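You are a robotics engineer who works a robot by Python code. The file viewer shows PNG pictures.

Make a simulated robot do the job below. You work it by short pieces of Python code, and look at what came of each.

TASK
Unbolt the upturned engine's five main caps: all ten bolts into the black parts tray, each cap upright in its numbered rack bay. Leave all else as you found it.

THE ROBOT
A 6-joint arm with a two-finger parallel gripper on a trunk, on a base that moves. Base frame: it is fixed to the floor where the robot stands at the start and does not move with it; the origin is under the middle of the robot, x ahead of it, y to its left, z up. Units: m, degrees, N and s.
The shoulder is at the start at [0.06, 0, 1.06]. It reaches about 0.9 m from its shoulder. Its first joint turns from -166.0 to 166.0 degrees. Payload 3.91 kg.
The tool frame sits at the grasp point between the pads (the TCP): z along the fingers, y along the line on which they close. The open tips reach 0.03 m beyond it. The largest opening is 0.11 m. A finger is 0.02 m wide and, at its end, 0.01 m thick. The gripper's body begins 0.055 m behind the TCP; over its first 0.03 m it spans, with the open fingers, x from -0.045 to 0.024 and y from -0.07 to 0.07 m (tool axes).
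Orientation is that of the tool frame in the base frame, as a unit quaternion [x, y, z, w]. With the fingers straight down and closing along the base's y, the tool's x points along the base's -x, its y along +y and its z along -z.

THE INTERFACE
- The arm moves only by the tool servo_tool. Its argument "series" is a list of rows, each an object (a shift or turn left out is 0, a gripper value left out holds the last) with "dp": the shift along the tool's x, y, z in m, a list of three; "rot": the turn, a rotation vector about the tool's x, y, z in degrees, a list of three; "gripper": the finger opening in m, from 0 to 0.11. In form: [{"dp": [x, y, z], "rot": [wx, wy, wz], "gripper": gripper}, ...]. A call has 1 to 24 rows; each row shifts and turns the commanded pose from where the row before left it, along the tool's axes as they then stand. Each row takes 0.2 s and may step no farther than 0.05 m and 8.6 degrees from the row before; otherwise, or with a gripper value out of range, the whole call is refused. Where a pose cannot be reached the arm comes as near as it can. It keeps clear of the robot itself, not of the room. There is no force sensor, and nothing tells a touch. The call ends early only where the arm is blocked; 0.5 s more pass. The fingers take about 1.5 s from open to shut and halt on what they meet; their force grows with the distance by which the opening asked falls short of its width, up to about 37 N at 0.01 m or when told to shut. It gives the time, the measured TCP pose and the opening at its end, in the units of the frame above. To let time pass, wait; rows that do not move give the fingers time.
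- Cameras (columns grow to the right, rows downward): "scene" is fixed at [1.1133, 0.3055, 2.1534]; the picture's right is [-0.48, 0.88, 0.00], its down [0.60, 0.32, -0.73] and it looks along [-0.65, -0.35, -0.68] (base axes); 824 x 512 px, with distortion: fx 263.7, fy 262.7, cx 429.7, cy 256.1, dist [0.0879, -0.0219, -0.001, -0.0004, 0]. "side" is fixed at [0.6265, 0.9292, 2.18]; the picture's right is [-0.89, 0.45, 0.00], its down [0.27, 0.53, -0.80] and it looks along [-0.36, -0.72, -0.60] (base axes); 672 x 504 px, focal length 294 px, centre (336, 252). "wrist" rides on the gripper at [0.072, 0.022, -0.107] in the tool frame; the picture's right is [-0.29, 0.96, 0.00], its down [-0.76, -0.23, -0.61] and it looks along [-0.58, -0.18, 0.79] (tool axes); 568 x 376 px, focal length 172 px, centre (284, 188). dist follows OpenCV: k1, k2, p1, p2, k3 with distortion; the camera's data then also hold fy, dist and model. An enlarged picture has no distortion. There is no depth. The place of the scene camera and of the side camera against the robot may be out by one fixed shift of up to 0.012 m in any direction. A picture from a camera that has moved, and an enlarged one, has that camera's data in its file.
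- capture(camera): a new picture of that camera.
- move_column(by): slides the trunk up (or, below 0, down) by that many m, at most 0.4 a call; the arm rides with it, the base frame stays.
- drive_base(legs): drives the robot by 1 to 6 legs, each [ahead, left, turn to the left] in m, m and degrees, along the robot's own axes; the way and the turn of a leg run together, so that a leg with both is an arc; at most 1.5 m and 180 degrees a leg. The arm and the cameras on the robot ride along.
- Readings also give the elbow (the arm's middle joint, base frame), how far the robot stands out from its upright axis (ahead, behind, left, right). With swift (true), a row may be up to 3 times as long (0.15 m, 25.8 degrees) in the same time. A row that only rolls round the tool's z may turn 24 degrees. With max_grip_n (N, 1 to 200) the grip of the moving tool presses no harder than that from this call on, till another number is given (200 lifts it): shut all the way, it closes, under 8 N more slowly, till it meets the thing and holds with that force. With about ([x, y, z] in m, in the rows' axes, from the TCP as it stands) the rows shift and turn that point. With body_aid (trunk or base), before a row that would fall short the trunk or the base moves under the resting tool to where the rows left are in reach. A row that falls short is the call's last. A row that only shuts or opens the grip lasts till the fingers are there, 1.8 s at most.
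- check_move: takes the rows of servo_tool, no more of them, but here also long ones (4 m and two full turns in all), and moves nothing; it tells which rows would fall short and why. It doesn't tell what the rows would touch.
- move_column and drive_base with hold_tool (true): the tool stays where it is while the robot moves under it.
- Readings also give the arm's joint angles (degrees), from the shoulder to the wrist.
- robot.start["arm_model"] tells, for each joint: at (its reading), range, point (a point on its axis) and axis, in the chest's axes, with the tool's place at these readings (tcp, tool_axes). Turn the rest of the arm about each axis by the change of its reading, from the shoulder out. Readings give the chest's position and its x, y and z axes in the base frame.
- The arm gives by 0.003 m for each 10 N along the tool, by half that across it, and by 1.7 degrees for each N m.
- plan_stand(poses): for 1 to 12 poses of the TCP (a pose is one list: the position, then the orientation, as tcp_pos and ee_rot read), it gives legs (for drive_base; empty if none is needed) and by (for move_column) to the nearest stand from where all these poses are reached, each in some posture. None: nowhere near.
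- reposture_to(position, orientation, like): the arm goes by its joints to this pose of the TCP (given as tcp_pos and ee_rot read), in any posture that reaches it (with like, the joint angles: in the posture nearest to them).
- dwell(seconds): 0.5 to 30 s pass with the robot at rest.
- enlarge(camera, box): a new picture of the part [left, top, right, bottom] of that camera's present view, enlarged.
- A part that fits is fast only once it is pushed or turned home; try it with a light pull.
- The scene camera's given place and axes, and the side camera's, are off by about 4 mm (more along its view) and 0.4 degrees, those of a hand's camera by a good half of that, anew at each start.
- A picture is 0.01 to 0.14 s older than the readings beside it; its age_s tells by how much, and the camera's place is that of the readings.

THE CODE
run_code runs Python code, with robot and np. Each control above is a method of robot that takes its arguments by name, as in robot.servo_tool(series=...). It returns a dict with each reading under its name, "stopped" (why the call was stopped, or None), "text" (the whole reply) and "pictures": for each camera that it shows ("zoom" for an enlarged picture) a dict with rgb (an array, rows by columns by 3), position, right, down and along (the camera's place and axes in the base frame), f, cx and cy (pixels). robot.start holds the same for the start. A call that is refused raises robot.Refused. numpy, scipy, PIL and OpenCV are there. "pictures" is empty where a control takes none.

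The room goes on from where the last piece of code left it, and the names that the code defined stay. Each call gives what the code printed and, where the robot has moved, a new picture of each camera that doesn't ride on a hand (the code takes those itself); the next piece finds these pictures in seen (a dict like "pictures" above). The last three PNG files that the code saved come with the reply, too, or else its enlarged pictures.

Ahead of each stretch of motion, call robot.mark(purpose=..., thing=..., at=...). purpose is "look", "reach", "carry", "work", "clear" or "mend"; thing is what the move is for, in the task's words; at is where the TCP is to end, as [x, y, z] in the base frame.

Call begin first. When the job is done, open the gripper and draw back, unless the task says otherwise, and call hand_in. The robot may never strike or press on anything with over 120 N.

Request:
begin()

```text
The code runs in /workdir/runs/start0.
time: 0.0
tcp_pos: [0.2511, -0.2805, 1.1341]
ee_rot: [0.0, 1.0, 0.0, 0.0]
finger_gap: 0.1099
joint angles: [55.6, 6.8, 0.0, 92.9, 0.0, 80.4, -55.6]
elbow: [0.0647, -0.0106, 1.424]
trunk travel left (down, up): [-0.5, 0.09]
robot x, y, heading: [0.0032, 0.0006, -0.0]
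stands out: [0.305, 0.296, 0.296, 0.35]
chest position: [0.0003, -0.0004, 1.0596]
chest axes: [[1.0, 0.0, 0.0], [0.0, 1.0, 0.0], [0.0, 0.0, 1.0]]
at 0 s; pictures: scene, side
```

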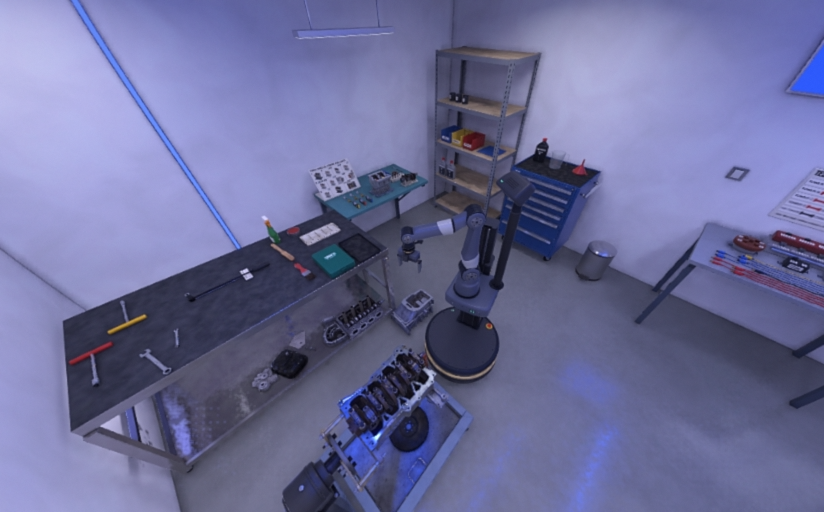

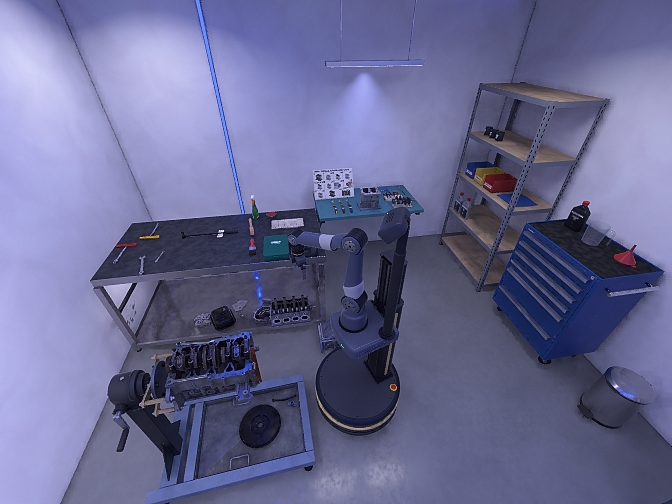

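```python
import os, json
from PIL import Image
print(robot.start.keys())
print(robot.start['arm_model'])
print(robot.start['text'])
def save(p,name):
    Image.fromarray(p['rgb']).save(name)
def enl(cam,box,name=None):
    r=robot.enlarge(camera=cam,box=box)
    p=r['pictures']['zoom']
    if name: save(p,name)
    return p
e1=enl('scene',[320,335,450,465],'e1.png')
e2=enl('side',[150,315,270,405],'e2.png')
e3=enl('scene',[280,205,400,295],'e3.png')
print({k:v for k,v in e1.items() if k!='rgb'}, e1['rgb'].shape)
```

```text
dict_keys(['stopped', 'text', 'time', 'tcp_pos', 'ee_rot', 'finger_gap', 'joint angles', 'elbow', 'trunk travel left (down, up)', 'robot x, y, heading', 'stands out', 'chest position', 'chest axes', 'pictures', 'arm_model'])
{'at': [55.63, 6.75, 0.0, 92.87, 0.0, 80.38, -55.62], 'range': [[-164.0, 164.0], [-84.0, 118.0], [0.0, 0.0], [2.0, 152.0], [-164.0, 164.0], [-115.0, 115.0], [-172.0, 172.0]], 'point': [[0.06, 0.0, -0.1655], [0.06, 0.0, 0.0002], [0.0672, -0.0106, 0.1086], [0.0673, -0.0107, 0.3652], [0.1243, -0.0941, 0.3176], [0.2515, -0.28, 0.2794], [0.2515, -0.28, 0.2094]], 'axis': [[0.0, 0.0, -1.0], [0.8254, 0.5646, 0.0], [0.0, 0.0, 0.0], [0.8254, 0.5646, 0.0], [0.5566, -0.8138, -0.1671], [0.8254, 0.5646, -0.0001], [0.0, -0.0001, -1.0]], 'slides': [False, False, False, False, False, False, False], 'tcp': [0.2515, -0.28, 0.0744], 'tool_axes': [[-1.0, 0.0001, 0.0], [0.0001, 1.0, -0.0001], [0.0, -0.0001, -1.0]]}
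time: 0.0
tcp_pos: [0.2511, -0.2805, 1.1341]
ee_rot: [0.0, 1.0, 0.0, 0.0]
finger_gap: 0.1099
joint angles: [55.6, 6.8, 0.0, 92.9, 0.0, 80.4, -55.6]
elbow: [0.0647, -0.0106, 1.424]
trunk travel left (down, up): [-0.5, 0.09]
robot x, y, heading: [0.0032, 0.0006, -0.0]
stands out: [0.305, 0.296, 0.296, 0.35]
chest position: [0.0003, -0.0004, 1.0596]
chest axes: [[1.0, 0.0, 0.0], [0.0, 1.0, 0.0], [0.0, 0.0, 1.0]]
{'position': array([1.1133, 0.3055, 2.1534]), 'right': array([-0.4773,  0.8787,  0.    ]), 'down': array([ 0.5967,  0.3241, -0.7341]), 'along': array([-0.6451, -0.3504, -0.679 ]), 'f': 1090.0, 'cx': 592.3, 'cy': -321.1, 'age_s': 0.113} (511, 824, 3)
at 0 s; pictures: e1.png, e2.png, e3.png
```

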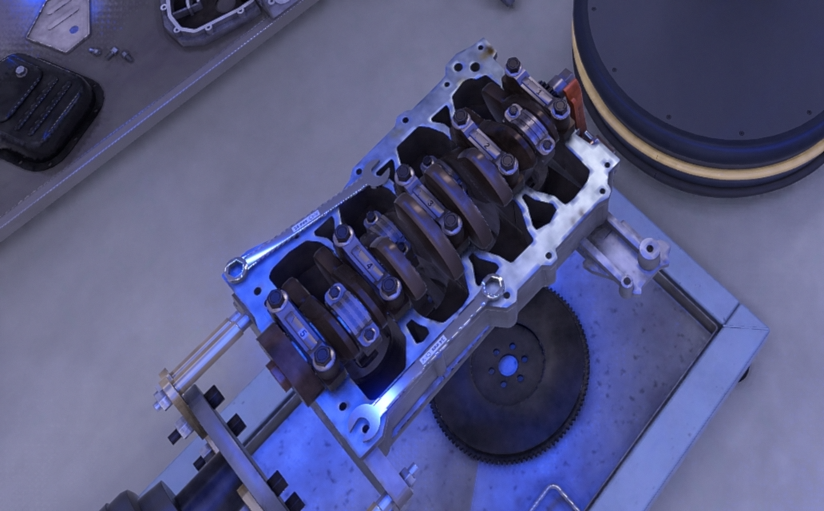

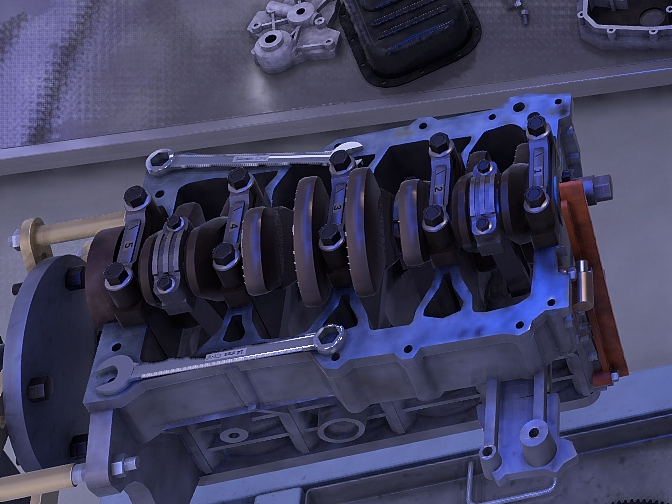

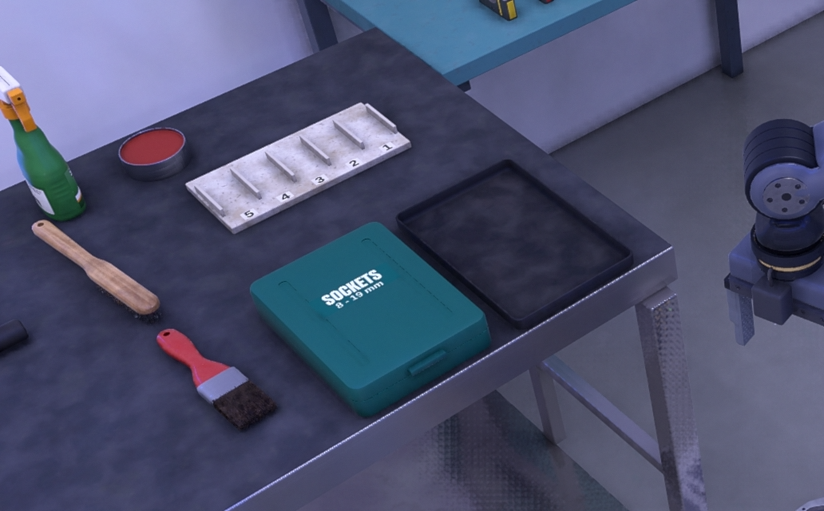

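```python
e4=enl('scene',[60,290,200,400],'e1.png')
e5=enl('scene',[175,245,285,315],'e2.png')
e6=enl('side',[100,205,240,290],'e3.png')
```

```text
at 0 s; pictures: e1.png, e2.png, e3.png
```

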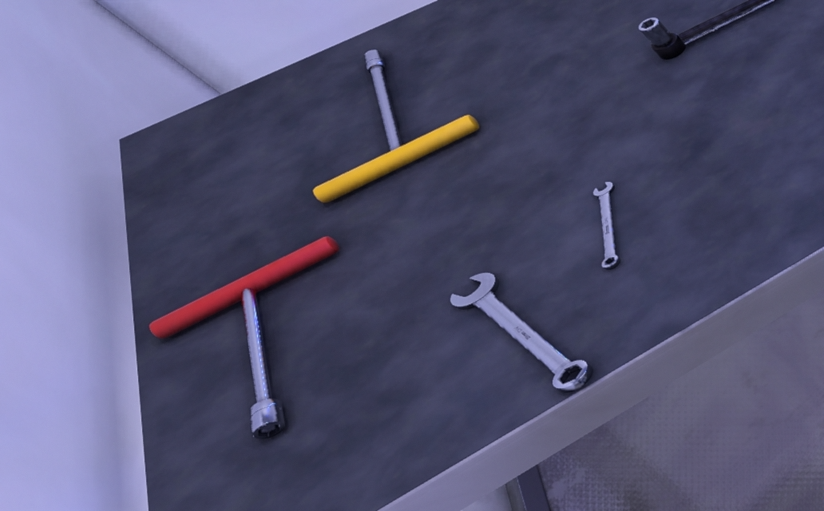

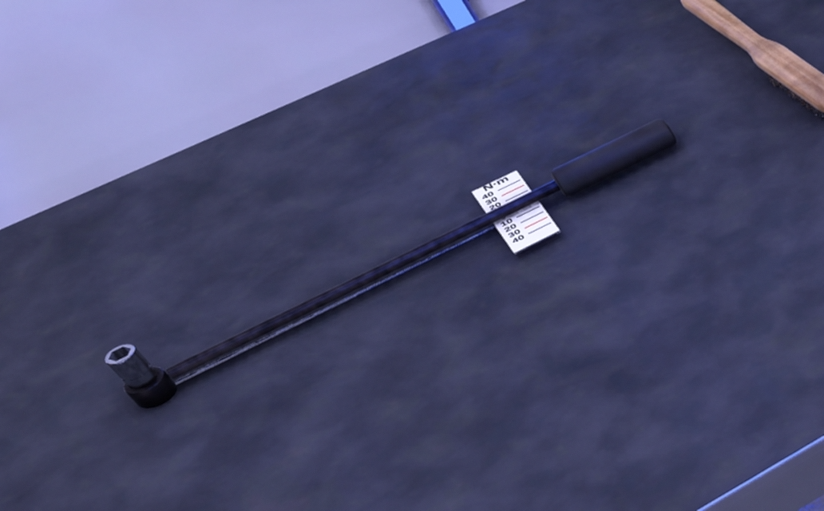

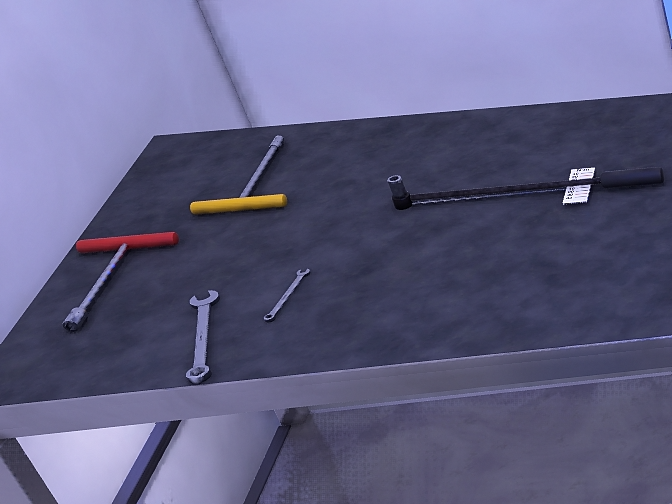

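```python
e7=enl('scene',[335,385,400,440],'e1.png')
e8=enl('scene',[375,345,440,400],'e2.png')
e9=enl('side',[160,335,215,390],'e3.png')
```

```text
at 0 s; pictures: e1.png, e2.png, e3.png
```

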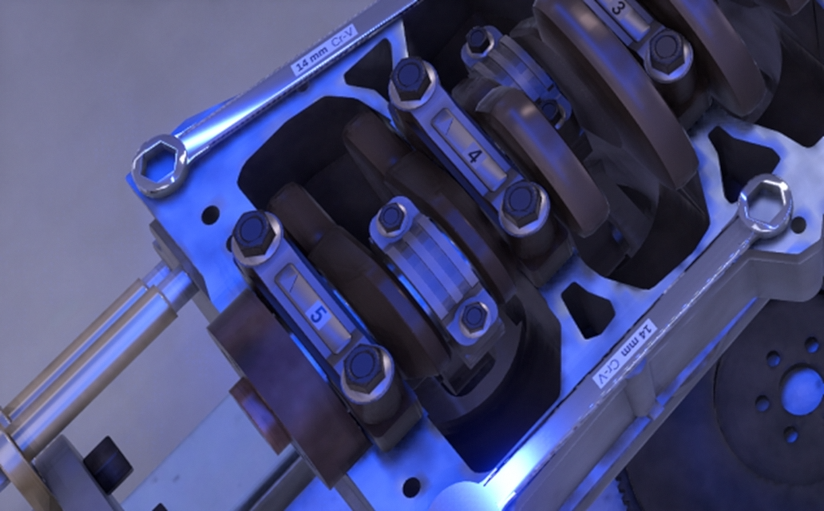

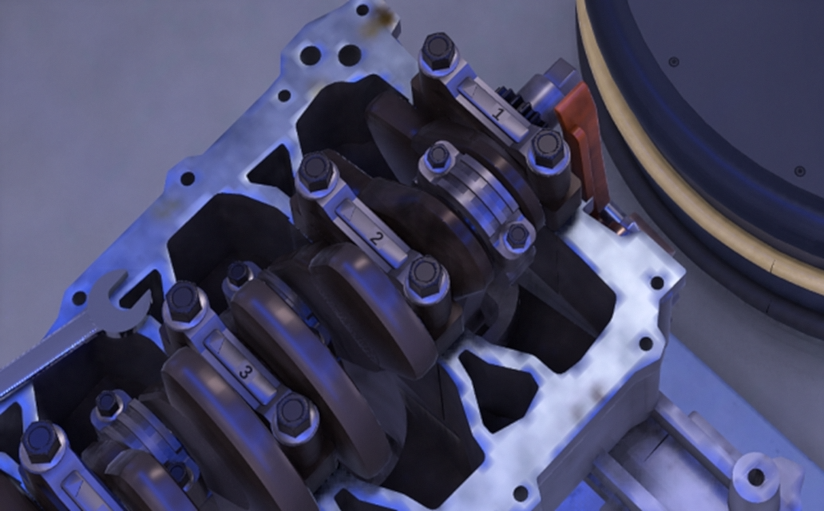

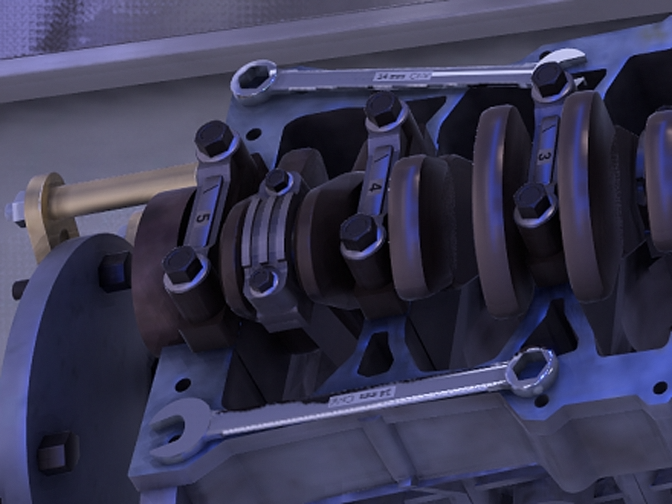

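```python
import cv2
from scipy.spatial.transform import Rotation as Rot
def ray(p,u,v):
    d=np.array(p['along'])+np.array(p['right'])*(u-p['cx'])/p['f']+np.array(p['down'])*(v-p['cy'])/p.get('fy',p['f'])
    return np.array(p['position']), d/np.linalg.norm(d)
def tri(*rays):
    A=np.zeros((3,3));b=np.zeros(3)
    for o,d in rays:
        M=np.eye(3)-np.outer(d,d);A+=M;b+=M@o
    x=np.linalg.solve(A,b)
    return x,[round(float(np.linalg.norm(np.cross(x-o,d))),4) for o,d in rays]
def onz(p,u,v,z):
    o,d=ray(p,u,v);return o+d*(z-o[2])/d[2]
def proj(p,X):
    X=np.array(X,float)-np.array(p['position'])
    z=X@np.array(p['along'])
    return np.stack([p['cx']+p['f']*(X@np.array(p['right']))/z,p['cy']+p['f']*(X@np.array(p['down']))/z],-1)
np.set_printoptions(precision=4,suppress=True,linewidth=150)
e10=enl('side',[205,328,260,383],'e1.png')
sc={'5a':(e7,253,231),'5b':(e7,364,366),'4a':(e7,409,76),'4b':(e7,522,203),'3b':(e7,666,49),'3a':(e8,184,300),'2a':(e8,316,170),'2b':(e8,425,274),'1a':(e8,438,48),'1b':(e8,548,147)}
sd={'5a':(e2,134,195),'5b':(e2,116,272),'4a':(e2,238,177),'4b':(e2,224,251),'3a':(e2,341,158),'3b':(e2,330,233),'2a':(e2,440,141),'2b':(e2,433,213),'1a':(e2,536,124),'1b':(e2,534,195)}
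for k in sorted(sc):
    print(k,*tri(ray(*sc[k]),ray(*sd[k])))
print('ring A',*tri(ray(e7,158,162),ray(e9,254,77)))
print('ring B',*tri(ray(e7,766,201),ray(e9,532,365)))
print('hole',*tri(ray(e7,210,214),ray(e9,254,134)))
print('hole',*tri(ray(e7,411,487),ray(e9,183,384)))
```

```text
1a [ 0.6156 -0.0679  0.9924] [0.0035, 0.0035]
1b [0.6339 0.0045 0.9942] [0.0038, 0.0038]
2a [ 0.6941 -0.0873  0.9914] [0.0045, 0.0045]
2b [ 0.7124 -0.0154  0.9943] [0.0042, 0.0042]
3a [ 0.773  -0.1066  0.992 ] [0.0052, 0.0052]
3b [ 0.7911 -0.0352  0.9927] [0.0045, 0.0045]
4a [ 0.8528 -0.1264  0.9922] [0.0046, 0.0046]
4b [ 0.8702 -0.0534  0.9953] [0.0057, 0.0057]
5a [ 0.9319 -0.1445  0.9942] [0.0052, 0.0052]
5b [ 0.9488 -0.073   0.9948] [0.0054, 0.0054]
ring A [ 0.9223 -0.2188  0.9446] [0.0058, 0.0058]
ring B [0.8106 0.0249 0.9478] [0.0044, 0.0044]
hole [ 0.9266 -0.1878  0.9364] [0.0055, 0.0055]
hole [ 0.9664 -0.0463  0.9406] [0.0054, 0.0054]
at 0 s; pictures: e1.png
```

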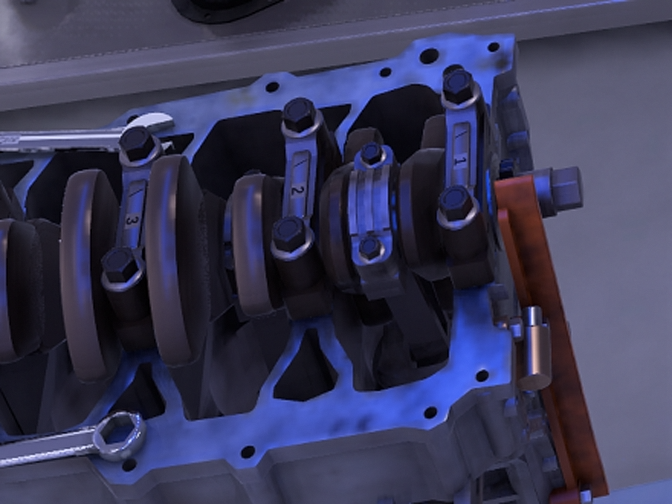

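```python
e11=enl('side',[255,205,335,265],'e1.png')
e12=enl('scene',[295,215,350,255],'e2.png')
e13=enl('side',[140,290,420,500],'e3.png')
```

```text
at 0 s; pictures: e1.png, e2.png, e3.png
```

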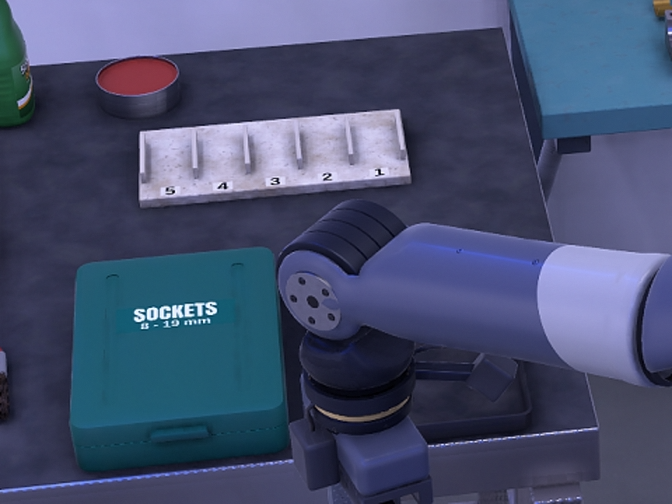

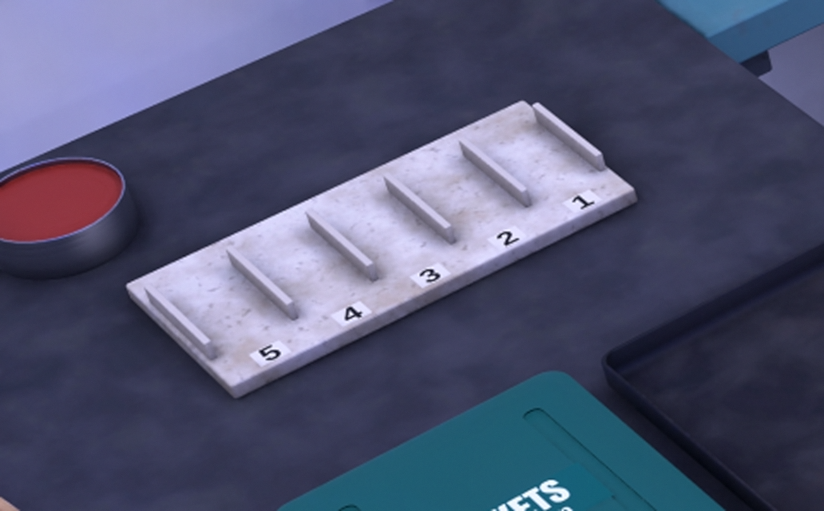

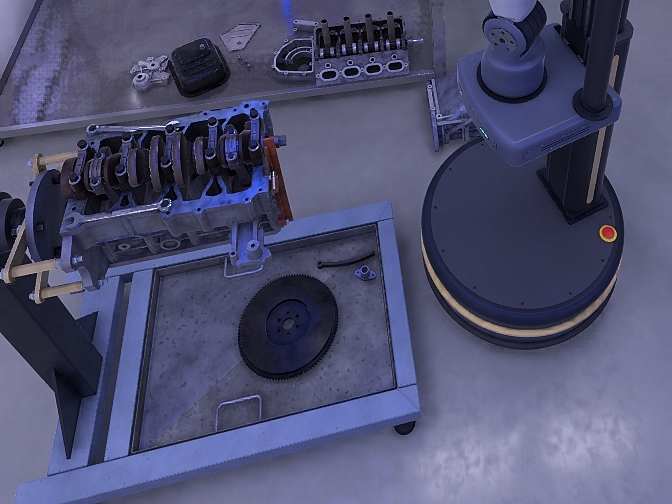

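```python
e14=enl('scene',[290,270,520,510],'e1.png')
e15=enl('scene',[305,150,430,225],'e2.png')
w0=robot.capture(camera='wrist')['pictures']['wrist'];save(w0,'e3.png')
print({k:v for k,v in w0.items() if k!='rgb'})
```

```text
{'position': array([ 0.1794, -0.2586,  1.2413]), 'right': array([ 0.2894,  0.9572, -0.0003]), 'down': array([ 0.7604, -0.2297,  0.6075]), 'along': array([ 0.5814, -0.176 , -0.7944]), 'f': 171.6, 'cx': 284.0, 'cy': 188.0, 'age_s': 0.051}
at 0 s; pictures: e1.png, e2.png, e3.png
```

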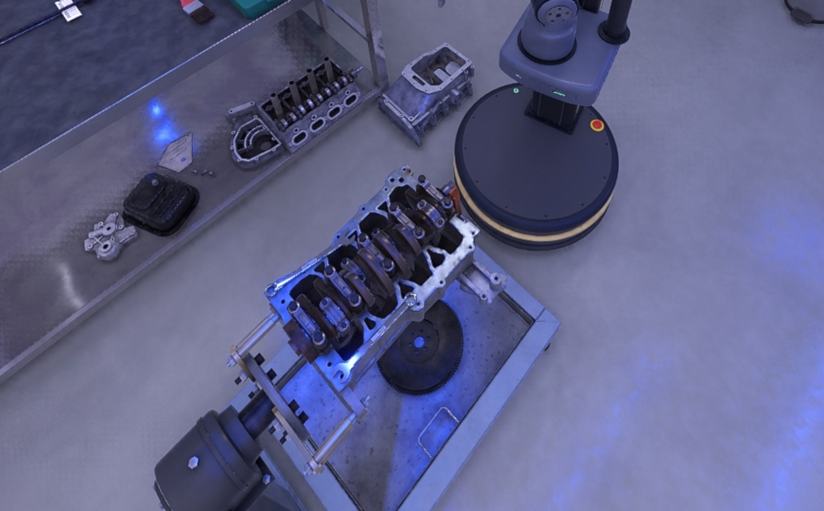

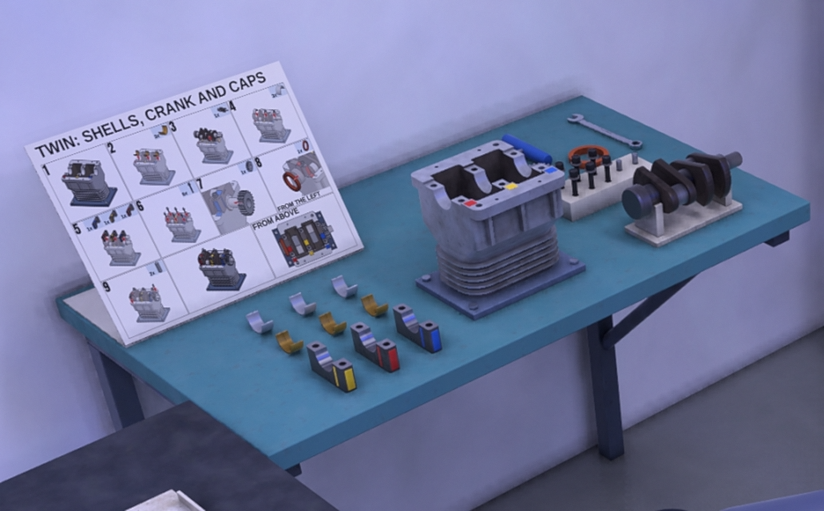

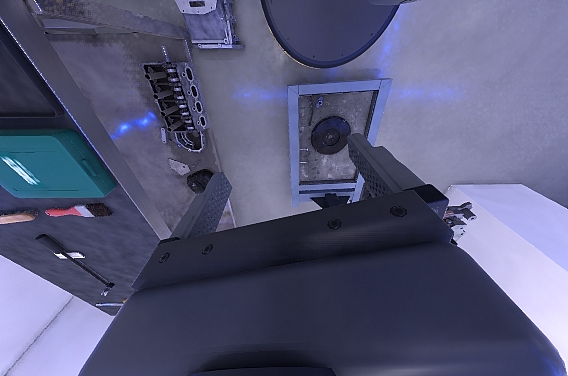

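```python
print('rack corners top')
for n,a,b in [('far5',(127,285),(140,131)),('far1',(524,100),(399,110)),('near5',(234,386),(139,199)),('near1',(635,189),(411,176)),
  ('l5',(269,353),(170,191)),('l4',(352,313),(223,186)),('l3',(429,275),(275,181)),('l2',(507,238),(327,177)),('l1',(581,202),(379,172))]:
    print(n,*tri(ray(e12,*a),ray(e11,*b)))
print('bench corner',*tri(ray(e3,673,248),ray(e11,598,428)), *tri(ray(e3,377,29),ray(e11,501,29)))
zb=0.9
for n,a in [('tray',(398,215)),('tray',(509,160)),('tray',(634,258)),('tray',(521,322))]:
    print(n,onz(e3,*a,0.885),onz(e3,*a,0.92))
print('stand corner',*tri(ray(e14,559,321),ray(e13,420,411)))
print(onz(e13,391,201,0.15),onz(e13,420,411,0.15))
print('floor part',[onz(e14,*a,0.0) for a in [(421,145),(379,110),(473,95)]],onz(e14,473,63,0.2))
print('gripper')
e16=enl('scene',[395,245,435,280],'e1.png')
e17=enl('side',[280,240,320,280],'e2.png')
e18=enl('wrist',[150,100,470,280],'e3.png')
```

```text
rack corners top
far5 [ 0.0888 -1.4838  0.7539] [0.0059, 0.0059]
far1 [-0.1894 -1.3985  0.7545] [0.0039, 0.0039]
near5 [ 0.1344 -1.3336  0.7615] [0.0058, 0.0058]
near1 [-0.1477 -1.2576  0.7554] [0.0043, 0.0043]
l5 [ 0.0973 -1.3441  0.7562] [0.005, 0.005]
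l4 [ 0.0437 -1.325   0.7582] [0.0048, 0.0048]
l3 [-0.0105 -1.3112  0.757 ] [0.0048, 0.0048]
l2 [-0.0639 -1.2932  0.7576] [0.0045, 0.0045]
l1 [-0.1187 -1.2792  0.7563] [0.0046, 0.0046]
bench corner [-0.1372 -0.7581  0.7544] [0.0045, 0.0045] [-0.3808 -1.5505  0.7373] [0.005, 0.005]
tray [ 0.1031 -1.0116  0.885 ] [ 0.1309 -0.9753  0.92  ]
tray [-0.0592 -0.9596  0.885 ] [-0.0269 -0.9247  0.92  ]
tray [ 0.0241 -0.6873  0.885 ] [ 0.0542 -0.6599  0.92  ]
tray [ 0.1856 -0.7382  0.885 ] [ 0.2112 -0.7094  0.92  ]
stand corner [0.4375 0.2727 0.0952] [0.0004, 0.0004]
[ 0.3006 -0.2608  0.15  ] [0.4428 0.2902 0.15  ]
floor part [array([ 0.0749, -0.4607,  0.    ]), array([ 0.0185, -0.7053,  0.    ]), array([-0.2403, -0.3891,  0.    ])] [-0.2551 -0.3991  0.2   ]
gripper
at 0 s; pictures: e1.png, e2.png, e3.png
```

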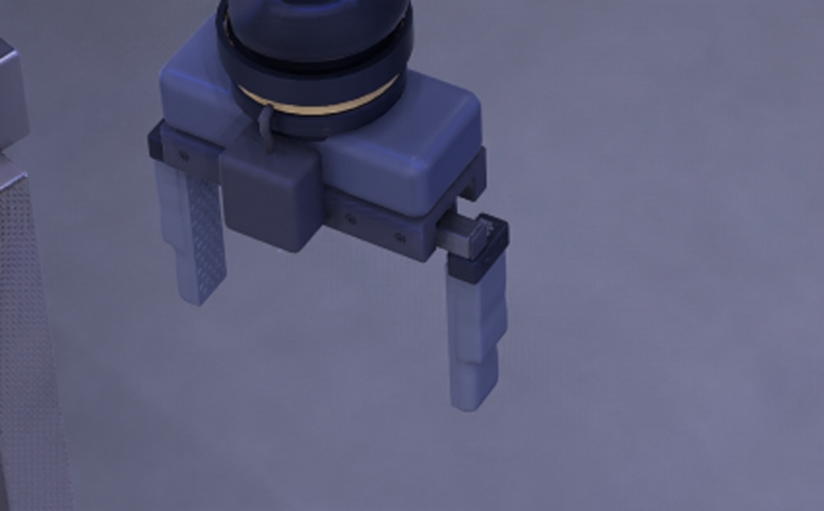

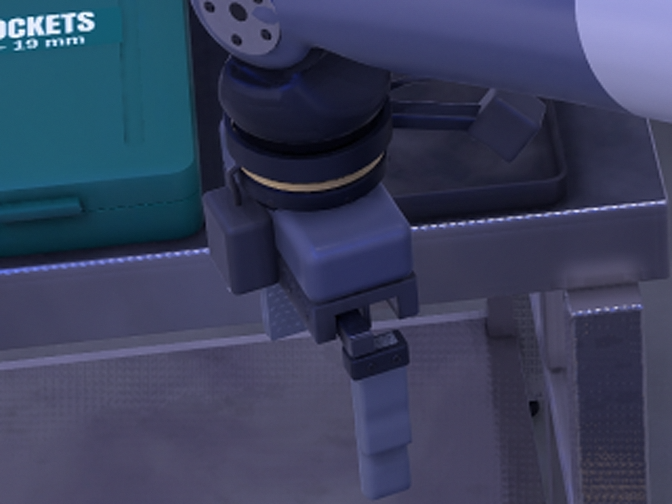

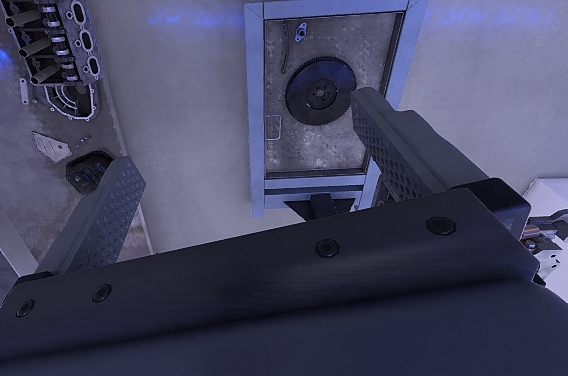

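```python
wa=enl('wrist',[270,60,410,220],'e1.png')
wb=enl('wrist',[60,0,260,130],'e2.png')
sa=enl('side',[290,310,360,400],'e3.png')
```

```text
at 0 s; pictures: e1.png, e2.png, e3.png
```

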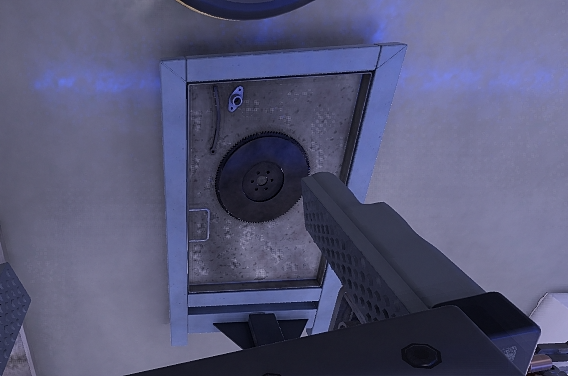

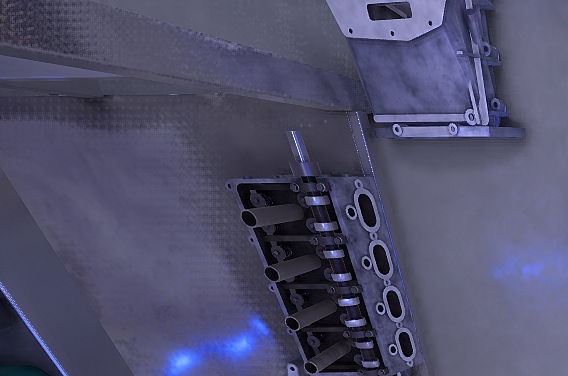

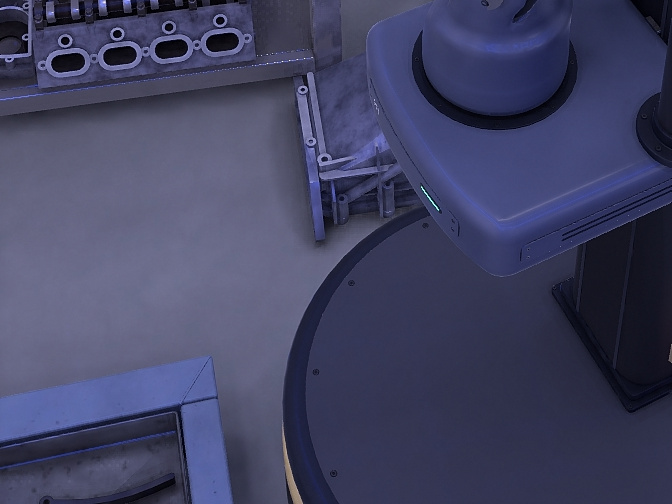

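```python
c1=tri(ray(wa,160,61),ray(sa,212,356));print('stand corner near bench',*c1)
c2=tri(ray(wa,407,43),ray(e13,420,411),ray(e14,559,321));print('stand corner far',*c2)
z=c1[0][2]
print('side rail end',onz(wa,171,335,z))
print('shelf corner',*tri(ray(wb,359,112),ray(sa,314,58)))
print('ring',*tri(ray(wb,397,130),ray(sa,302,90)), *tri(ray(wb,453,129),ray(sa,310,142)))
print('part corner',onz(wb,525,138,0),onz(sa,318,240,0), onz(wb,375,138,0))
zs=tri(ray(wb,359,112),ray(sa,314,58))[0][2]
print('shelf edge',onz(wb,427,375,zs),onz(sa,0,100,zs), onz(e13,0,128,zs))
for a in [(673,248),(232,510)]: print('bench top edge',onz(e3,*a,0.75))
for a in [(824,247),(380,510)]: print('bench top edge',onz(e4,*a,0.75))
for a in [(672,337),(0,405)]: print('bench top edge',onz(e6,*a,0.75))
for a in [(598,428),(0,484)]: print('bench top edge',onz(e11,*a,0.75))
print(onz(wb,0,287,0.75),onz(wb,62,375,0.75))
```

```text
stand corner near bench [ 0.303  -0.2763  0.1315] [0.0063, 0.0063]
stand corner far [0.4427 0.2795 0.1246] [0.0047, 0.0035, 0.0077]
side rail end [ 1.1643 -0.4847  0.1315]
shelf corner [-0.0402 -0.711   0.0889] [0.0092, 0.0092]
ring [ 0.0025 -0.6601  0.0893] [0.0079, 0.0079] [ 0.0319 -0.5619  0.0906] [0.0069, 0.0069]
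part corner [ 0.0807 -0.4589  0.    ] [ 0.0628 -0.4545  0.    ] [-0.0052 -0.7429  0.    ]
shelf edge [ 0.4224 -0.8532  0.0889] [ 0.4282 -0.8545  0.0889] [ 1.4096 -1.1695  0.0889]
bench top edge [-0.1357 -0.757   0.75  ]
bench top edge [ 0.5048 -0.9439  0.75  ]
bench top edge [ 0.9462 -1.0785  0.75  ]
bench top edge [ 1.3489 -1.1962  0.75  ]
bench top edge [ 0.496  -0.9618  0.75  ]
bench top edge [ 1.4342 -1.2548  0.75  ]
bench top edge [-0.1436 -0.7692  0.75  ]
bench top edge [ 0.3853 -0.9413  0.75  ]
[ 0.0984 -0.8424  0.75  ] [ 0.1757 -0.8672  0.75  ]
at 0 s; pictures: none, as the robot has not moved
```

```python
sb=enl('scene',[340,160,470,330],'e1.png')
sc_=enl('side',[300,170,450,300],'e2.png')
sd_=enl('scene',[365,270,445,345],'e3.png')
```

```text
at 0 s; pictures: e1.png, e2.png, e3.png
```

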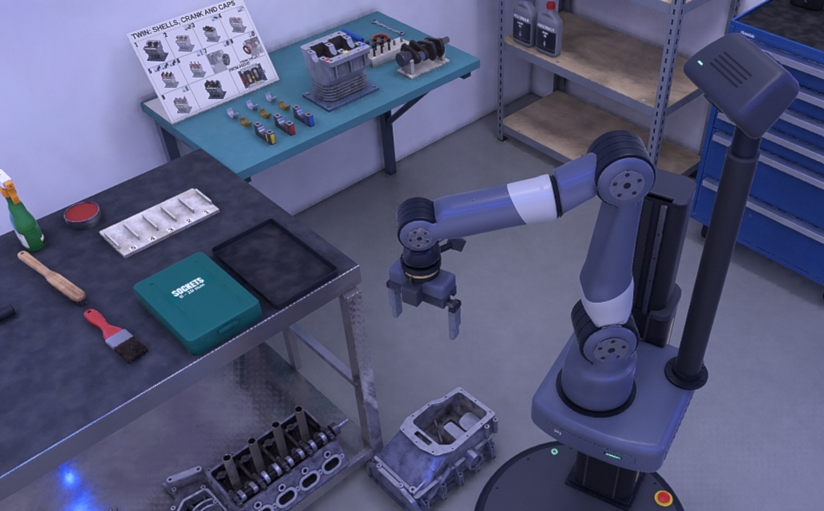

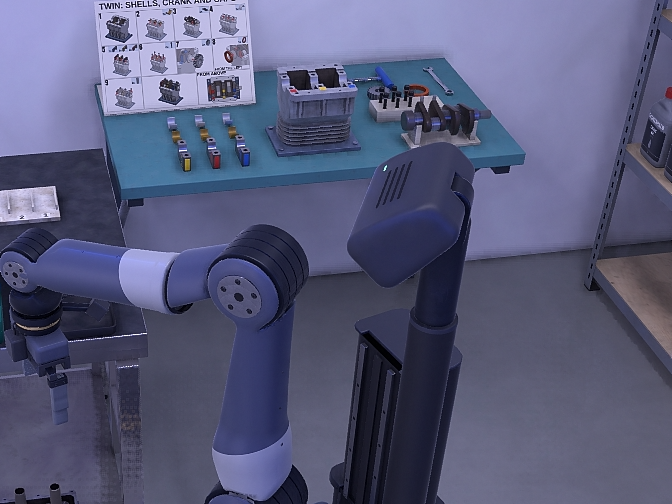

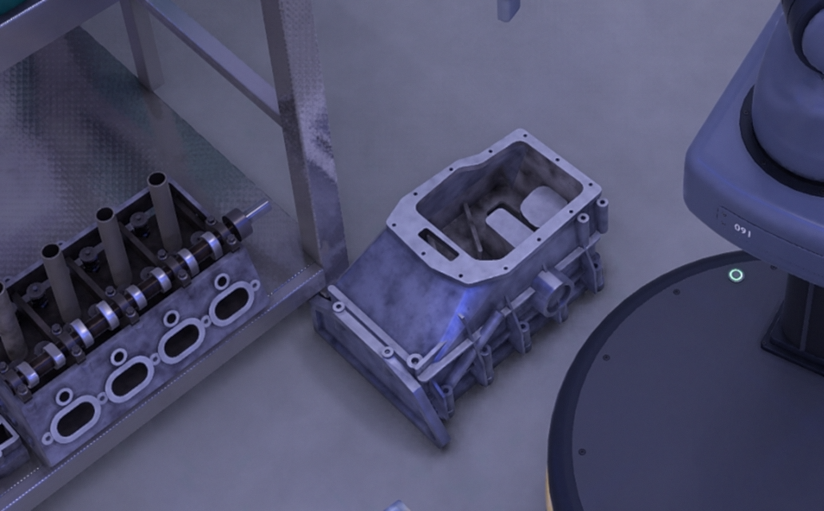

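```python
print('teal front L',*tri(ray(sb,247,166),ray(sc_,121,189)))
print('teal front R',*tri(ray(sb,481,59),ray(sc_,525,152)))
print('shelf unit leg',onz(sb,500,139,0),onz(sc_,587,290,0))
print('shelf unit leg2',onz(robot.start['pictures']['side'],479,291,0))
S=robot.start['pictures']['side']
print('cabinet',onz(S,494,308,0),onz(S,545,363,0), 'bin',onz(S,600,420,0))
print('cabinet top',onz(S,526,223,0.95),onz(S,601,279,0.95))
print('casting',[onz(sd_,*a,0.0) for a in [(446,447),(315,330),(603,290)]],[onz(sd_,*a,0.16) for a in [(520,128),(603,188),(388,222),(470,282)]])
print('casting top',*tri(ray(sd_,388,222),ray(wb,347,37)),*tri(ray(sd_,470,282),ray(wb,440,27)))
print('base top z?', onz(sd_,736,274,0.2))
print('tray',[onz(e3,*a,0.77) for a in [(398,215),(509,160),(634,258),(521,322)]])
print('wall',onz(sb,296,214,0),onz(sb,497,110,0))
```

```text
teal front L [-0.3275 -1.3026  0.7717] [0.0056, 0.0056]
teal front R [-1.4167 -1.0886  0.7011] [0.003, 0.003]
shelf unit leg [-1.9286 -1.264   0.    ] [-1.9462 -1.2163  0.    ]
shelf unit leg2 [-1.724  -0.3873  0.    ]
cabinet [-1.6659 -0.1498  0.    ] [-1.537   0.4606  0.    ] bin [-1.4555  0.9172  0.    ]
cabinet top [-1.6585 -0.2004  0.95  ] [-1.4622  0.4528  0.95  ]
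casting [array([ 0.082 , -0.4566,  0.    ]), array([ 0.0143, -0.7131,  0.    ]), array([-0.237 , -0.3907,  0.    ])] [array([-0.3252, -0.5737,  0.16  ]), array([-0.2864, -0.4184,  0.16  ]), array([-0.0947, -0.6489,  0.16  ]), array([-0.0638, -0.4997,  0.16  ])]
casting top [-0.104  -0.655   0.1451] [0.001, 0.001] [-0.071  -0.5053  0.1475] [0.0006, 0.0006]
base top z? [-0.2164 -0.1854  0.2   ]
tray [array([ 0.0115, -1.131 ,  0.77  ]), array([-0.1656, -1.0743,  0.77  ]), array([-0.0746, -0.7773,  0.77  ]), array([ 0.1015, -0.8328,  0.77  ])]
wall [-0.9569 -1.7714  0.    ] [-2.1693 -1.4084  0.    ]
at 0 s; pictures: none, as the robot has not moved
```

```python
th=np.radians(-13.6);U=np.array([np.cos(th),np.sin(th),0]);V=np.array([-np.sin(th),np.cos(th),0]);Z=np.array([0,0,1.])
def uv(X): return np.array([X[:2]@U[:2],X[:2]@V[:2]]+list(X[2:]))
def xy(u,v,z=0): return u*U+v*V+z*Z
for a in [(420,411),(250,456),(80,501)]: print(uv(onz(e13,*a,0.125)))
for a in [(559,321),(430,510)]: print(uv(onz(e14,*a,0.125)))
print('caster',uv(onz(e13,404,434,0.0)),uv(onz(e14,548,348,0.02)))
print(uv(onz(wa,407,43,0.125)),uv(onz(wa,366,200,0.125)))
print('spanner B',uv(tri(ray(e1,365,425),ray(e2,112,376))[0]),uv(tri(ray(e7,766,201),ray(e9,532,365))[0]))
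z1=enl('side',[165,362,225,392],'e1.png')
z2=enl('scene',[355,395,425,455],'e2.png')
z3=enl('side',[225,330,270,385],'e3.png')
poses=[]
for u,v in [(0.614,-0.011),(0.94,-0.011),(0.614,0.243),(0.94,0.243)]:
    R=np.stack([V,U,-Z],1); poses.append(list(xy(u,v,1.015))+list(Rot.from_matrix(R).as_quat()))
print(np.linalg.det(R))
print(robot.plan_stand(poses=poses)['text'])
```

```text
[0.3618 0.378  0.125 ]
[0.7728 0.3761 0.125 ]
[1.1507 0.3743 0.125 ]
[0.3702 0.3703 0.125 ]
[0.9427 0.3786 0.125 ]
caster [0.4091 0.3779 0.    ] [0.4225 0.3793 0.02  ]
[0.3625 0.3801 0.125 ] [0.7518 0.3873 0.125 ]
spanner B [0.9457 0.2119 0.9466] [0.782  0.2149 0.9478]
1.0
legs: None
by: None
at 0 s; pictures: scene, side, e1.png, e2.png, e3.png
```

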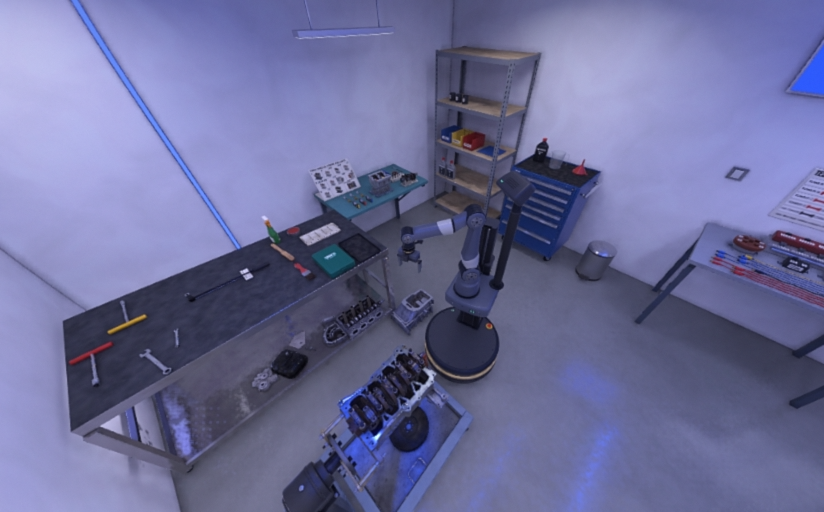

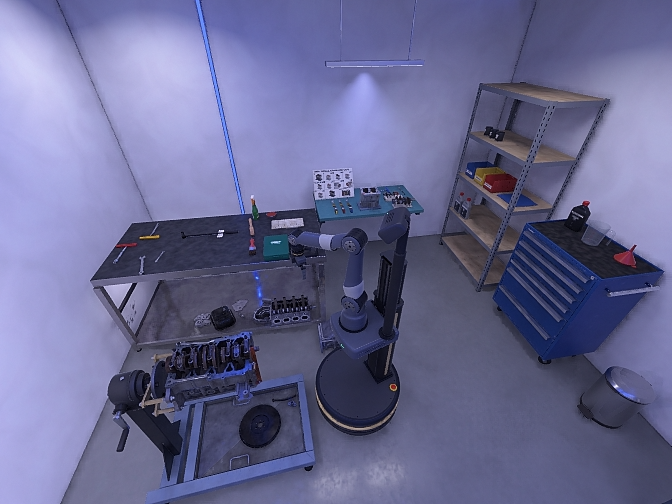

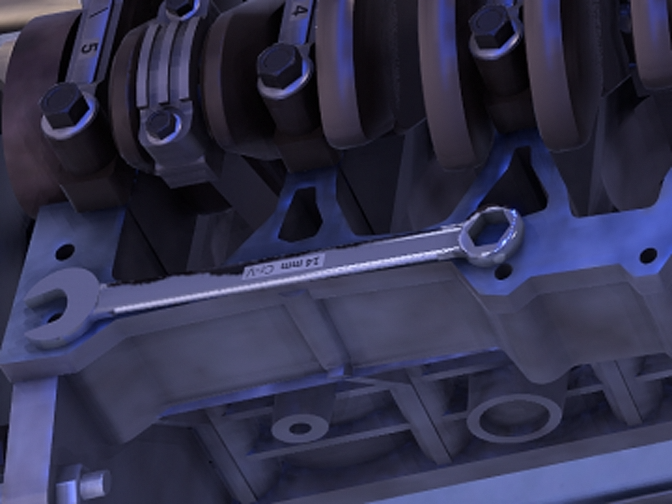

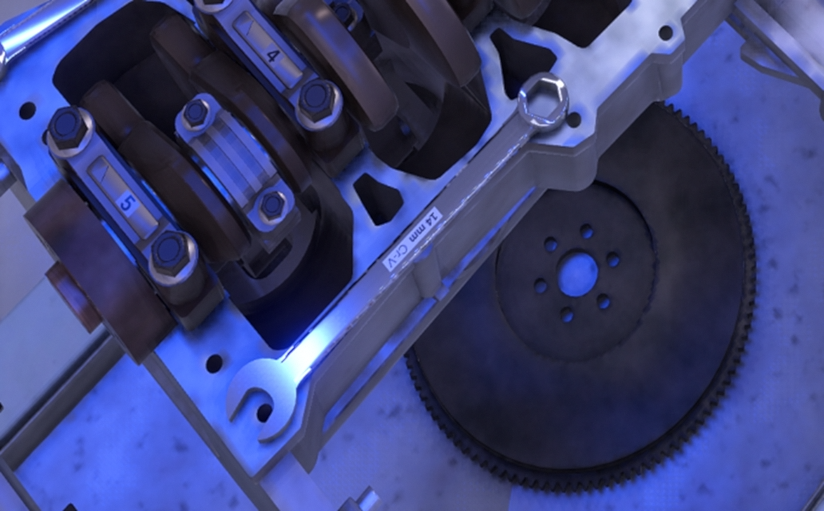

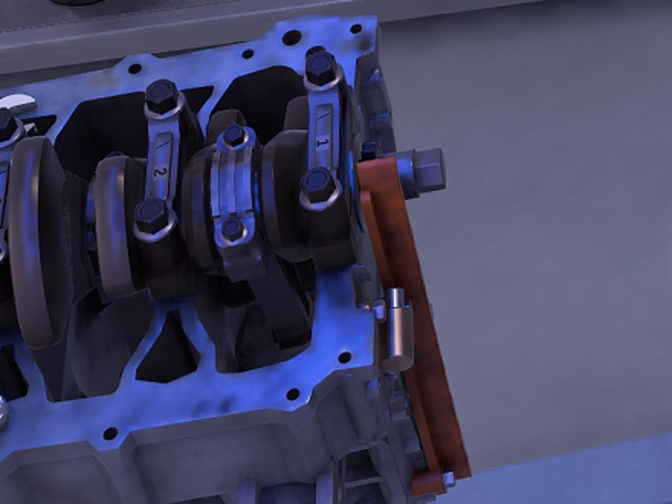

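```python
def wrap(a): return (a+180)%360-180
def rot2(a):
    a=np.radians(a);return np.array([[np.cos(a),-np.sin(a)],[np.sin(a),np.cos(a)]])
def leg(p0,p1):
    # constant-twist leg from pose p0 to p1 (x,y,deg)
    d=rot2(-p0[2])@(np.array(p1[:2])-np.array(p0[:2]));t=p1[2]-p0[2];a=np.radians(t)
    if abs(a)>1e-4:
        d=rot2(-t/2)@d*(a/2)/np.sin(a/2)
    return [float(d[0]),float(d[1]),float(t)]
def legpath(p0,l,n=30):
    out=[]
    for s in np.linspace(0,1,n):
        t=l[2]*s;a=np.radians(t);d=np.array(l[:2])*s
        if abs(a)>1e-5: d=rot2(t/2)@d*np.sin(a/2)/(a/2)
        out.append(list(np.array(p0[:2])+rot2(p0[2])@d)+[p0[2]+t])
    return np.array(out)
last=robot.start
def show(r):
    global last
    last=r
    print('t',r['time'],'tcp',r['tcp_pos'],'uv',uv(np.array(r['tcp_pos'])),'q',r['ee_rot'],'gap',r['finger_gap'],'J',r['joint angles'],'base',r['robot x, y, heading'],'chest z',r['chest position'][2],'stopped',r['stopped'])
    return r
p0=[0.0032,0.0006,0.0]
p1=list(xy(-0.01,0.42)[:2])+[0.0]
p2=list(xy(0.777,0.712)[:2])+[-103.6]
L=[leg(p0,p1),leg(p1,p2)];print(L)
pp=np.vstack([legpath(p0,L[0]),legpath(p1,L[1])])
q=np.array([uv(x[:2]) for x in pp])
d=np.hypot(np.maximum(0.362-q[:,0],0),np.maximum(q[:,1]-0.378,0));print(d.min(),d[-1])
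robot.mark(purpose='reach',thing='14 mm spanner on the engine',at=list(xy(0.50,0.46,1.21)))
show(robot.move_column(by=0.07))
r=show(robot.drive_base(legs=L))
print(r['text'], uv(np.array(r['robot x, y, heading'][:2])))
w1=robot.capture(camera='wrist')['pictures']['wrist'];save(w1,'e3.png')
```

```text
[[0.08584007749730234, 0.4099750413740153, 0.0], [0.5037705523092081, 0.8238957784441195, -103.6]]
0.33399999999999996 0.33399999999999996
t 1.4 tcp [0.2504, -0.2797, 1.2035] uv [ 0.3091 -0.213   1.2035] q [0.0, 1.0, 0.0, 0.0] gap 0.1099 J [55.6, 6.8, 0.0, 92.9, 0.0, 80.3, -55.6] base [0.0032, 0.0006, -0.0] chest z 1.1293 stopped None
t 8.6 tcp [0.5865, 0.3183, 1.2049] uv [0.4952 0.4473 1.2049] q [0.789, 0.615, 0.0, 0.0] gap 0.1099 J [55.6, 6.8, 0.0, 92.8, 0.0, 80.4, -55.6] base [0.9209, 0.4932, -104.1] chest z 1.1298 stopped None
time: 8.6
tcp_pos: [0.5865, 0.3183, 1.2049]
ee_rot: [0.789, 0.615, 0.0, 0.0]
finger_gap: 0.1099
joint angles: [55.6, 6.8, 0.0, 92.8, 0.0, 80.4, -55.6]
elbow: [0.8908, 0.4338, 1.4947]
trunk travel left (down, up): [-0.57, 0.02]
robot x, y, heading: [0.9209, 0.4932, -104.1]
stands out: [0.305, 0.296, 0.296, 0.35]
chest position: [0.9186, 0.4946, 1.1298]
chest axes: [[-0.2435, -0.9699, 0.0001], [0.9699, -0.2435, 0.0002], [-0.0002, 0.0001, 1.0]]
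cut short: leg 2 [0.7791 0.6959]
at 9 s; pictures: scene, side, e3.png
```

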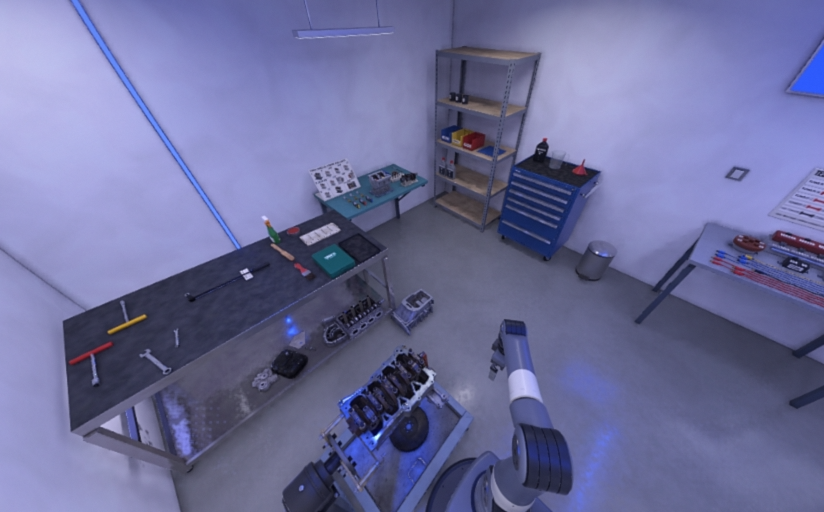

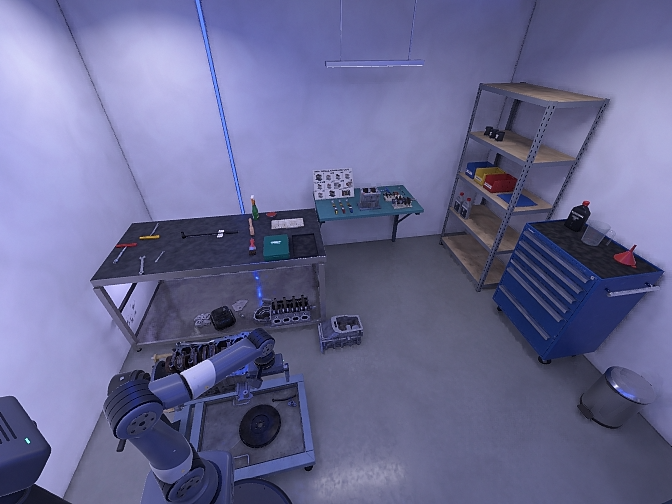

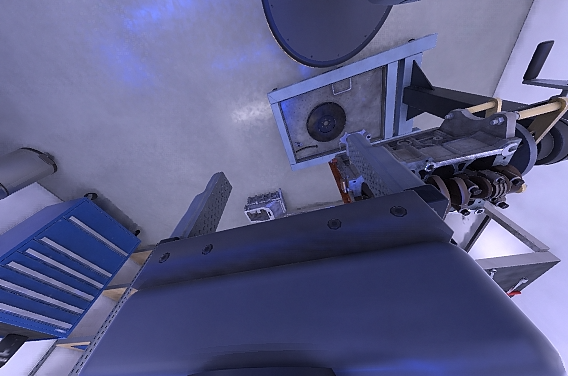

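```python
print({k:v for k,v in r.items() if k not in('pictures','text')})
n1=enl('scene',[320,335,450,465])
import cv2
a=cv2.cvtColor(e1['rgb'],cv2.COLOR_RGB2GRAY).astype(np.float32)[50:420,230:620];b=cv2.cvtColor(n1['rgb'],cv2.COLOR_RGB2GRAY).astype(np.float32)[50:420,230:620]
print(cv2.phaseCorrelate(a,b))
n2=enl('scene',[390,420,490,510],'e1.png')
n3=enl('wrist',[260,10,440,130],'e2.png')
n4=enl('wrist',[400,100,550,220],'e3.png')
```

```text
{'stopped': None, 'time': 8.6, 'tcp_pos': [0.5865, 0.3183, 1.2049], 'ee_rot': [0.789, 0.615, 0.0, 0.0], 'finger_gap': 0.1099, 'joint angles': [55.6, 6.8, 0.0, 92.8, 0.0, 80.4, -55.6], 'elbow': [0.8908, 0.4338, 1.4947], 'trunk travel left (down, up)': [-0.57, 0.02], 'robot x, y, heading': [0.9209, 0.4932, -104.1], 'stands out': [0.305, 0.296, 0.296, 0.35], 'chest position': [0.9186, 0.4946, 1.1298], 'chest axes': [[-0.2435, -0.9699, 0.0001], [0.9699, -0.2435, 0.0002], [-0.0002, 0.0001, 1.0]], 'cut short': 'leg 2'}
((-0.01514006887322239, 0.503453269465723), 0.9112532368977865)
at 9 s; pictures: e1.png, e2.png, e3.png
```

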